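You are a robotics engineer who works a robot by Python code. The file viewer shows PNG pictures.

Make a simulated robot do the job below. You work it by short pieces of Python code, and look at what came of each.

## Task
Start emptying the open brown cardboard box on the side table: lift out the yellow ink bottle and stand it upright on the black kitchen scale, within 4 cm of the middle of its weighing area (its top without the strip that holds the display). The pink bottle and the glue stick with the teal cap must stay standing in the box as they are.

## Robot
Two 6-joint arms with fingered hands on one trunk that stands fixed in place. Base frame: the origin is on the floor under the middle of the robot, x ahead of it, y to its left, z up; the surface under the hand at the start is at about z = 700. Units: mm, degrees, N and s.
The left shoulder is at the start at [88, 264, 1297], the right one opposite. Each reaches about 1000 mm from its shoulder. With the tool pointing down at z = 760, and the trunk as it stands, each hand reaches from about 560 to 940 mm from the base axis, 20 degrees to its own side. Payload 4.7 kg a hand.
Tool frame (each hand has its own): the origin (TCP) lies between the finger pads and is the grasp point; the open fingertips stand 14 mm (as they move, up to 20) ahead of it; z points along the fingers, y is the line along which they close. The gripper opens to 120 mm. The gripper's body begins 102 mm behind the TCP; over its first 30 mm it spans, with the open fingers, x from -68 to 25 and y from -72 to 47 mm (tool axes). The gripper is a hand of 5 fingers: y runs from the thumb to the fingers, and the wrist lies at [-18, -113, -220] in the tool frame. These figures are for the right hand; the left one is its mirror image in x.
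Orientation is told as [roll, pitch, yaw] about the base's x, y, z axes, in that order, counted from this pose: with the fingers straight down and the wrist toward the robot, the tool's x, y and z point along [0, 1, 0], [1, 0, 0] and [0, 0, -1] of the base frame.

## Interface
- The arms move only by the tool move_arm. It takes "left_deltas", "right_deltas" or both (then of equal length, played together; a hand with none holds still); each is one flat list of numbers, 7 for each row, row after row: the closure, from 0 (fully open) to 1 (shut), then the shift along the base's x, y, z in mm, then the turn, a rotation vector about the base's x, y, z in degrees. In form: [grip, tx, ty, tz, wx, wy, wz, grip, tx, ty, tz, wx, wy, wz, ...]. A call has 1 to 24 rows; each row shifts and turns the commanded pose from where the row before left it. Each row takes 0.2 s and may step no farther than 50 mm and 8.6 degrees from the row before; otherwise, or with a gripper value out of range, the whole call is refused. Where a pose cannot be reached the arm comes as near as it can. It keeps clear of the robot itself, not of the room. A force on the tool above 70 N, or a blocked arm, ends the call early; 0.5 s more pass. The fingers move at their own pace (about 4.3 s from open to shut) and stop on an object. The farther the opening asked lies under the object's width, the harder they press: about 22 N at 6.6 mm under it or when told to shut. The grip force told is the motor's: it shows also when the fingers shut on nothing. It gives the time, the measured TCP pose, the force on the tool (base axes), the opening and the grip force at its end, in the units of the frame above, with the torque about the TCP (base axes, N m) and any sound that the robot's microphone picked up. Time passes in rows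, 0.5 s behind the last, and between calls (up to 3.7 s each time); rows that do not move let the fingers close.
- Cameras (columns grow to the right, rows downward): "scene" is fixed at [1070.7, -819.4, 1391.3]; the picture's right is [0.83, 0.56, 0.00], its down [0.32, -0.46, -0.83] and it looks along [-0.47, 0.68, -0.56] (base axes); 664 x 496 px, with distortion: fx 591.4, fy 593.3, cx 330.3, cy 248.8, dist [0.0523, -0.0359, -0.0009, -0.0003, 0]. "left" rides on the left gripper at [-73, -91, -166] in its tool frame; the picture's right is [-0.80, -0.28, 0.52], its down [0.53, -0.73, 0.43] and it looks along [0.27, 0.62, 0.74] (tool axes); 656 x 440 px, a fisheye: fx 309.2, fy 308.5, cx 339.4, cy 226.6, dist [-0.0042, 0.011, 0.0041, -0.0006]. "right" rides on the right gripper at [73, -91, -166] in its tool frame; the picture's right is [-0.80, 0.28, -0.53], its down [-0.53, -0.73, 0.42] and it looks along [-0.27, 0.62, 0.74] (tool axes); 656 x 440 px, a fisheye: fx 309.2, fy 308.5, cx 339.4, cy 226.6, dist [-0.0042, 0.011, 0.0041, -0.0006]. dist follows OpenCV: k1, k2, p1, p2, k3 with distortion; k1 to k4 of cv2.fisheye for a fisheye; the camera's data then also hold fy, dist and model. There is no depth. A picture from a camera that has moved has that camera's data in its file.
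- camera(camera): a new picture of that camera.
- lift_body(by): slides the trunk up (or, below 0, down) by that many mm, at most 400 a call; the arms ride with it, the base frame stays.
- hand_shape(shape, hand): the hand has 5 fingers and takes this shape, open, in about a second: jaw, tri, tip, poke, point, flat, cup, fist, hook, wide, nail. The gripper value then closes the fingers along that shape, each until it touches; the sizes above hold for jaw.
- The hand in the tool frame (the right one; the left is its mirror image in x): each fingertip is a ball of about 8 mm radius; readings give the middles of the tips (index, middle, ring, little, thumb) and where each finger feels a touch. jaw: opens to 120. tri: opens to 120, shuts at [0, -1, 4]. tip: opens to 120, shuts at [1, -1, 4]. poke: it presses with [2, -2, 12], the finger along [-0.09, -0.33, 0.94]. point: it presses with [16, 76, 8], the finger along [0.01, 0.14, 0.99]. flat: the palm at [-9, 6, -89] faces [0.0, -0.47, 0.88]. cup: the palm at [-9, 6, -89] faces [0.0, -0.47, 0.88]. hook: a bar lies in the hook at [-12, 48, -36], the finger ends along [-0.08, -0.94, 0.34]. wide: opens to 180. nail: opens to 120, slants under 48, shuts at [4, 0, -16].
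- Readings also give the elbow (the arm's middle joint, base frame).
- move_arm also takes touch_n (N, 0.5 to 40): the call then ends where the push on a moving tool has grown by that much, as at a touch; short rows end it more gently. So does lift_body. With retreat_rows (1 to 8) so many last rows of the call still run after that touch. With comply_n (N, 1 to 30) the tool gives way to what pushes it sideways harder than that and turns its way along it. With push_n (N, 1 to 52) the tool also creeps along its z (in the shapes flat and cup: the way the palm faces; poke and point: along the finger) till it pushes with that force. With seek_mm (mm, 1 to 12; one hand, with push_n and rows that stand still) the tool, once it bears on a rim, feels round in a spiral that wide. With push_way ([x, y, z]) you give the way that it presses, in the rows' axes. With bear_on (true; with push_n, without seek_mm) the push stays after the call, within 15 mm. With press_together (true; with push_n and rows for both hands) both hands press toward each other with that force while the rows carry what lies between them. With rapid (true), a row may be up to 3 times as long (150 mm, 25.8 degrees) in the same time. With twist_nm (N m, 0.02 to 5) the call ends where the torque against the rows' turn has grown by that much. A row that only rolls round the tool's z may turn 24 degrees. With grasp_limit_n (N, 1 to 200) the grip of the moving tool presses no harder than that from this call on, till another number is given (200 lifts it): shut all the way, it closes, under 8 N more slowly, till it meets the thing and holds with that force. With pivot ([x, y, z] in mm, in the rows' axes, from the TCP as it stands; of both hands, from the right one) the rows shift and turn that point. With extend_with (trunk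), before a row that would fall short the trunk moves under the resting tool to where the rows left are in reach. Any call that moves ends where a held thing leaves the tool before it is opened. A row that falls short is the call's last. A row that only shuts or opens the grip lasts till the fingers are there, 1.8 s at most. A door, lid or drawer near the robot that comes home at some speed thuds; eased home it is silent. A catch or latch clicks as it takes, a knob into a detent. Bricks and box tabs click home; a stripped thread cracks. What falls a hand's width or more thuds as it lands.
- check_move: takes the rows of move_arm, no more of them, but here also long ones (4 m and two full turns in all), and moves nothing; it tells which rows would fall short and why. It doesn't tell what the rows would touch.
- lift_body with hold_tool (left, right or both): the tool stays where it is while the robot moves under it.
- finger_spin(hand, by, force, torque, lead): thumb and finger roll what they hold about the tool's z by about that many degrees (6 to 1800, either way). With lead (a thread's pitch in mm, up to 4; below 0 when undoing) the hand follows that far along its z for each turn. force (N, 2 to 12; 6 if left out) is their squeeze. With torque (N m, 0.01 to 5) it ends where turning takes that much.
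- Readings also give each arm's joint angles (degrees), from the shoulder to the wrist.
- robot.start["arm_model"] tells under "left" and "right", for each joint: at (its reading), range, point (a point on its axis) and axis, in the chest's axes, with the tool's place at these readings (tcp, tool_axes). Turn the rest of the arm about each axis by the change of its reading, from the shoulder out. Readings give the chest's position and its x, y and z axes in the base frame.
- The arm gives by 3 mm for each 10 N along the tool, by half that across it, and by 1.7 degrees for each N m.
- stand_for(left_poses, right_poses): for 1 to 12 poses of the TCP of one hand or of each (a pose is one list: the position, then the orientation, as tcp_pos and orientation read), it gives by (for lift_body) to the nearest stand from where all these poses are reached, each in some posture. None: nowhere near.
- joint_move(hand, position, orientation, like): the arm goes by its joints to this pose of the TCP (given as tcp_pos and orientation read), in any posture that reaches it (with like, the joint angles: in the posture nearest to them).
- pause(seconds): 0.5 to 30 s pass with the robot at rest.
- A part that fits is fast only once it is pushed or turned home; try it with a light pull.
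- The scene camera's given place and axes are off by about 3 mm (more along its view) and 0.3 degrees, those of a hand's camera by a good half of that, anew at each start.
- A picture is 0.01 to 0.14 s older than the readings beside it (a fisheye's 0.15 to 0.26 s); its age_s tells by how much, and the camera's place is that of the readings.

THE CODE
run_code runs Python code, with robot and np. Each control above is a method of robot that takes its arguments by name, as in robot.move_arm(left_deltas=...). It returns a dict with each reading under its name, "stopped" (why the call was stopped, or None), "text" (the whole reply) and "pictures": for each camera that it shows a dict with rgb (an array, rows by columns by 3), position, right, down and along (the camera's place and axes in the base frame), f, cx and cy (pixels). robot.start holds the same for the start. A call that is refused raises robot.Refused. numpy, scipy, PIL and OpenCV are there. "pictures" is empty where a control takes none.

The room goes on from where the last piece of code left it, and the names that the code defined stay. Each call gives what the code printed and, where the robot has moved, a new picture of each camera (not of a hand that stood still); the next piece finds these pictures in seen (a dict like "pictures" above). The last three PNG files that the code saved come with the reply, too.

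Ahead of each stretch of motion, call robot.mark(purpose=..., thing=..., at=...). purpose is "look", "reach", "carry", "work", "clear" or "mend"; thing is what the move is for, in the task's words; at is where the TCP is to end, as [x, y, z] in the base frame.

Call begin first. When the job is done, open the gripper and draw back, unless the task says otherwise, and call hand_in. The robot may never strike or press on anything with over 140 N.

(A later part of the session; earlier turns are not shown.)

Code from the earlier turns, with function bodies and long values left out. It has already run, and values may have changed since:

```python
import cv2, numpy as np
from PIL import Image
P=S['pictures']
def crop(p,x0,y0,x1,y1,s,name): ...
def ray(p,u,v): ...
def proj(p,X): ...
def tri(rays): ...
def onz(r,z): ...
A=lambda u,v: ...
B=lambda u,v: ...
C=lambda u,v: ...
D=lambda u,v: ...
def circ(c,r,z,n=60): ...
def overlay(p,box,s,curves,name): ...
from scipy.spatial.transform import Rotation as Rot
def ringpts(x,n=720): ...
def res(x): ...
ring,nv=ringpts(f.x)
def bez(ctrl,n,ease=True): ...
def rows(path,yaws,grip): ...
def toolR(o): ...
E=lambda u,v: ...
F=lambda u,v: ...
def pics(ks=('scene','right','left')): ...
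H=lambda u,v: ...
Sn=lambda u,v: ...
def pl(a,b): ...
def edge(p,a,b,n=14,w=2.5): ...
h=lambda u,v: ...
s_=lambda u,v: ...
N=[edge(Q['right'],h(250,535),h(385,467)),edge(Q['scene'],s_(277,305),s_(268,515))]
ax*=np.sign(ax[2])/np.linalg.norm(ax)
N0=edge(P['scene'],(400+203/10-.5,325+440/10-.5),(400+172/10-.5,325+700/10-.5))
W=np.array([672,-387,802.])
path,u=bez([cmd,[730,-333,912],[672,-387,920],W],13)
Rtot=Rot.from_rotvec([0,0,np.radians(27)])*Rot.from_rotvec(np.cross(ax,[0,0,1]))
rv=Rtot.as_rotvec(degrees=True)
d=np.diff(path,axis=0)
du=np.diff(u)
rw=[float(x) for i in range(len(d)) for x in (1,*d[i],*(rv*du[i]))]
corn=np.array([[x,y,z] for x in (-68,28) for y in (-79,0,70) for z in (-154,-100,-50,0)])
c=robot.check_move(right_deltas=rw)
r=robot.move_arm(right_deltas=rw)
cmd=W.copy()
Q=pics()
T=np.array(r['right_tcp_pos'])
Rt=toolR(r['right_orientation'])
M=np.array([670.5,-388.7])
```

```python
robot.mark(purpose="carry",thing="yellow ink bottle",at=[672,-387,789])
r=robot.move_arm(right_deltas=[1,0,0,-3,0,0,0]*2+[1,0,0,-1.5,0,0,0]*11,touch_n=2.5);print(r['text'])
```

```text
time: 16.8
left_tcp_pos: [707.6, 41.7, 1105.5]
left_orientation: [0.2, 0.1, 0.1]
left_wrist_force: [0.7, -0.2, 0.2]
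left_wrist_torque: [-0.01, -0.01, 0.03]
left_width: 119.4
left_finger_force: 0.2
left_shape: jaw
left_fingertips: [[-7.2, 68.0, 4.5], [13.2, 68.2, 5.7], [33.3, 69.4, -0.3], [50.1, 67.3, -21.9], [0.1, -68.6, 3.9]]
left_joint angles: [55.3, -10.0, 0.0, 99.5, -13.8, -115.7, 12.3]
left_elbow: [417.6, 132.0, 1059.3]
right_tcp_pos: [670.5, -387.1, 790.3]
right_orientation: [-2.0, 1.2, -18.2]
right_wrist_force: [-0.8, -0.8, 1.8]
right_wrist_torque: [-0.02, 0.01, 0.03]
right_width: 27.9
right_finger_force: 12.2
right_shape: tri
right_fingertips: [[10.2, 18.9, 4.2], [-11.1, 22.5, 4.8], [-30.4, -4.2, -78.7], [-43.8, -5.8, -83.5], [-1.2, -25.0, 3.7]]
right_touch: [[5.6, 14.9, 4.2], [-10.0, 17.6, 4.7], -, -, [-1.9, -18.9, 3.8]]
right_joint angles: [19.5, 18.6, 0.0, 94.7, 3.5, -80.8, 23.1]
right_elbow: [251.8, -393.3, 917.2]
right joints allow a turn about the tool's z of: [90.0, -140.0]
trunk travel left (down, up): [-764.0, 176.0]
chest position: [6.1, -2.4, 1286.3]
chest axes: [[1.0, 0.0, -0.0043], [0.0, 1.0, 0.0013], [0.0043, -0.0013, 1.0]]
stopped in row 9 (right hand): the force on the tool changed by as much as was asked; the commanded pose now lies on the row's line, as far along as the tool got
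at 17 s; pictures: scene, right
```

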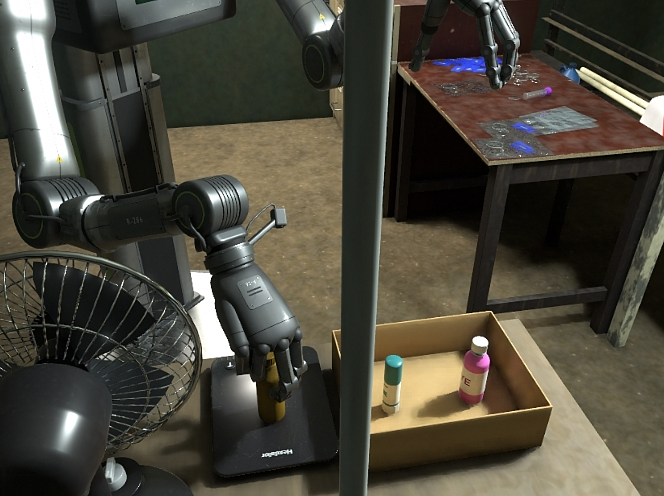

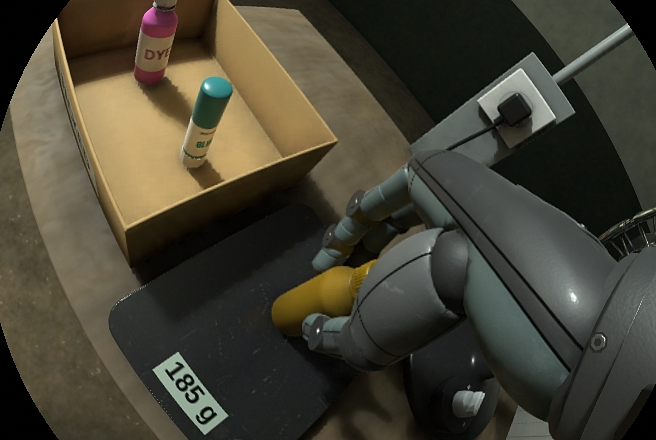

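```python
T=np.array(r['right_tcp_pos'])
End=T+[-45,65,160]
robot.mark(purpose="clear",thing="yellow ink bottle",at=End.tolist())
r=robot.move_arm(right_deltas=[0.42,0,0,0,0,0,0]);print(r['right_width'],r['right_fingertips'],r.get('right_touch'),r['stopped'])
if r['right_width']>58 and r['stopped'] is None:
    path,u=bez([T,T+[0,0,90],T+[0,0,130],End],8)
    r=robot.move_arm(right_deltas=rows(path,0*u,[.38,.34,.3,.25,.2,.1,0,0]));print(r['text'])
Q=pics()
overlay(Q['scene'],(190,300,360,490),6,[circ(M,40,714),circ(M,19,714),circ(M,12,833)],'b.png')
crop(Q['right'],100,60,420,400,3,'a.png')
a=np.hstack([np.asarray(P['scene']['rgb'])[300:480,325:560],np.asarray(Q['scene']['rgb'])[300:480,325:560]]).astype(np.uint8)
Image.fromarray(a).resize((a.shape[1]*3,a.shape[0]*3),Image.BICUBIC).save('c.png')
```

```text
68.9 [[10.1, 43.2, 5.3], [-11.2, 45.1, 4.9], [-28.5, -9.0, -66.0], [-43.5, -9.0, -73.9], [-0.3, -43.4, 2.9]] None None
time: 21.5
left_tcp_pos: [707.6, 41.7, 1105.7]
left_orientation: [0.2, 0.1, 0.1]
left_wrist_force: [-0.7, -0.6, 0.1]
left_wrist_torque: [-0.01, 0.02, -0.01]
left_width: 119.4
left_finger_force: 0.1
left_shape: jaw
left_fingertips: [[-7.2, 68.0, 4.5], [13.2, 68.2, 5.7], [33.3, 69.4, -0.3], [50.1, 67.3, -21.9], [0.1, -68.6, 3.9]]
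left_joint angles: [55.3, -10.0, 0.0, 99.5, -13.9, -115.7, 12.3]
left_elbow: [417.6, 132.0, 1059.3]
right_tcp_pos: [626.8, -321.9, 950.9]
right_orientation: [-2.4, 1.1, -17.7]
right_wrist_force: [0.8, -0.1, 1.2]
right_wrist_torque: [0.02, -0.01, 0.01]
right_width: 114.7
right_finger_force: 0.0
right_shape: tri
right_fingertips: [[9.5, 64.4, 4.6], [-8.9, 68.2, 5.0], [-28.5, -9.0, -66.0], [-43.5, -9.0, -73.9], [-0.5, -69.1, 1.7]]
right_joint angles: [26.9, 16.2, 0.0, 118.4, 1.1, -111.7, 23.1]
right_elbow: [299.5, -368.4, 937.0]
right joints allow a turn about the tool's z of: [10.0, -110.0]
trunk travel left (down, up): [-764.0, 176.0]
chest position: [6.4, -2.2, 1286.3]
chest axes: [[1.0, 0.0, -0.0045], [0.0, 1.0, 0.0012], [0.0045, -0.0012, 1.0]]
at 21 s; pictures: scene, right, b.png, a.png, c.png
```

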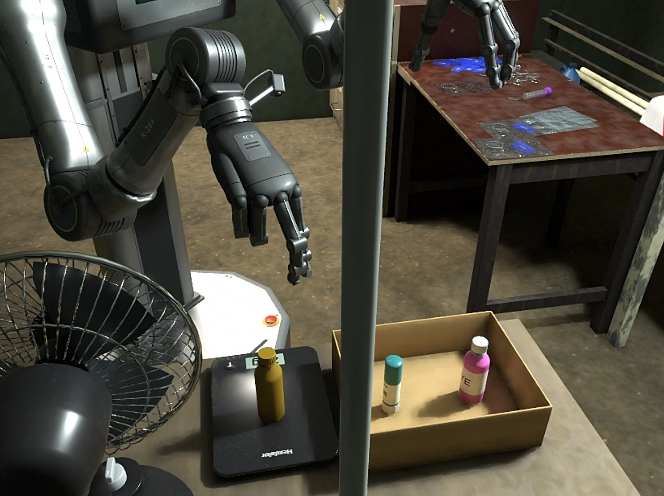

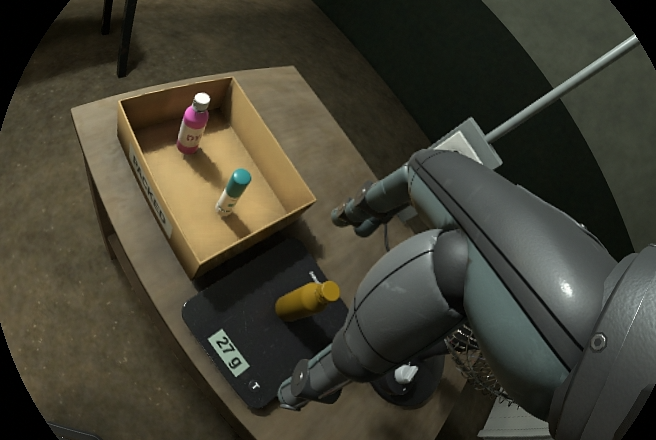

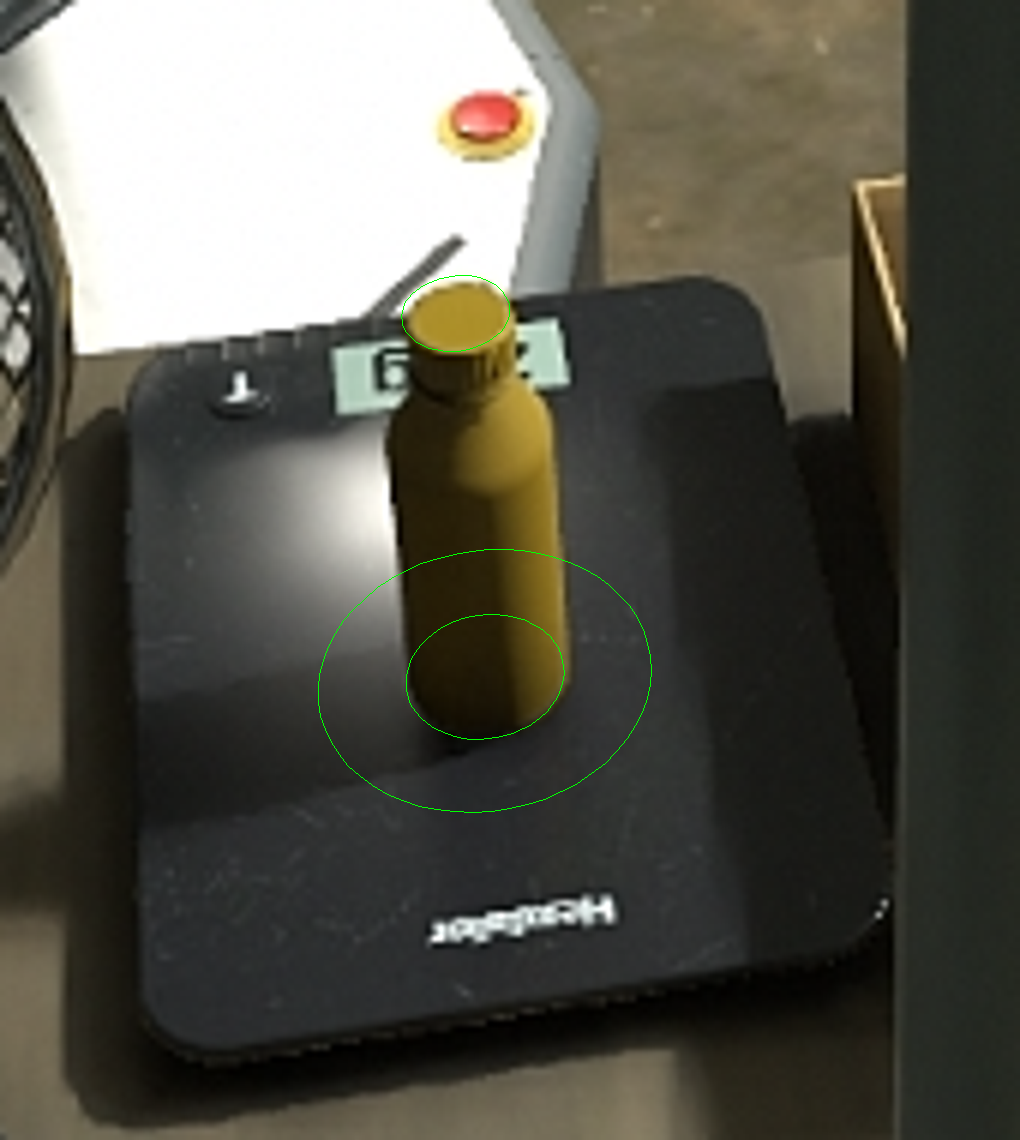

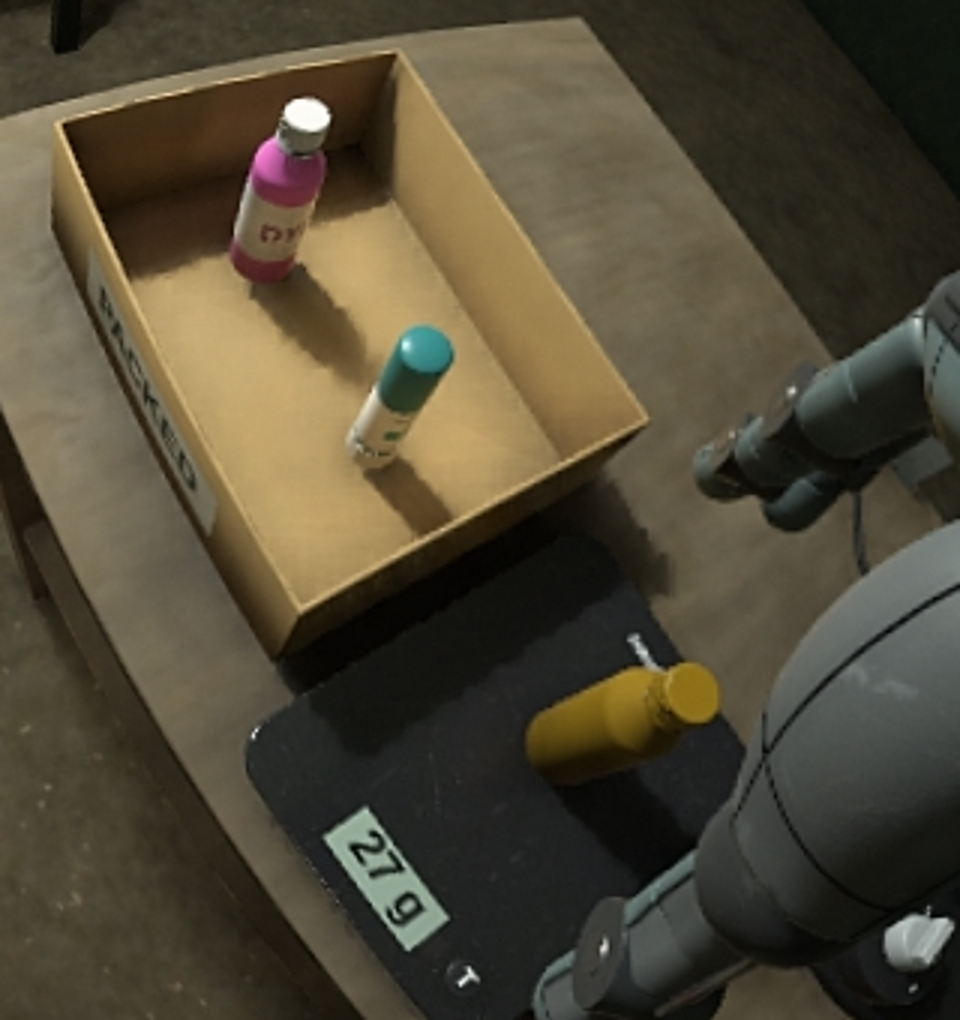

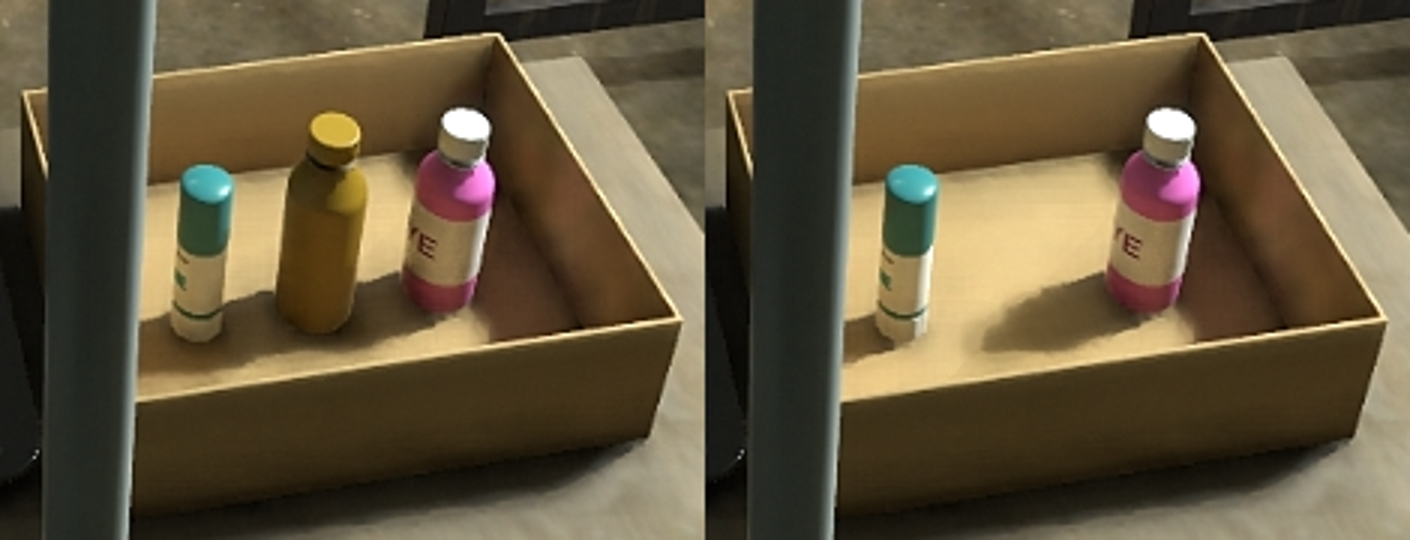

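Request:
hand_in()

```text
Handed in.
```

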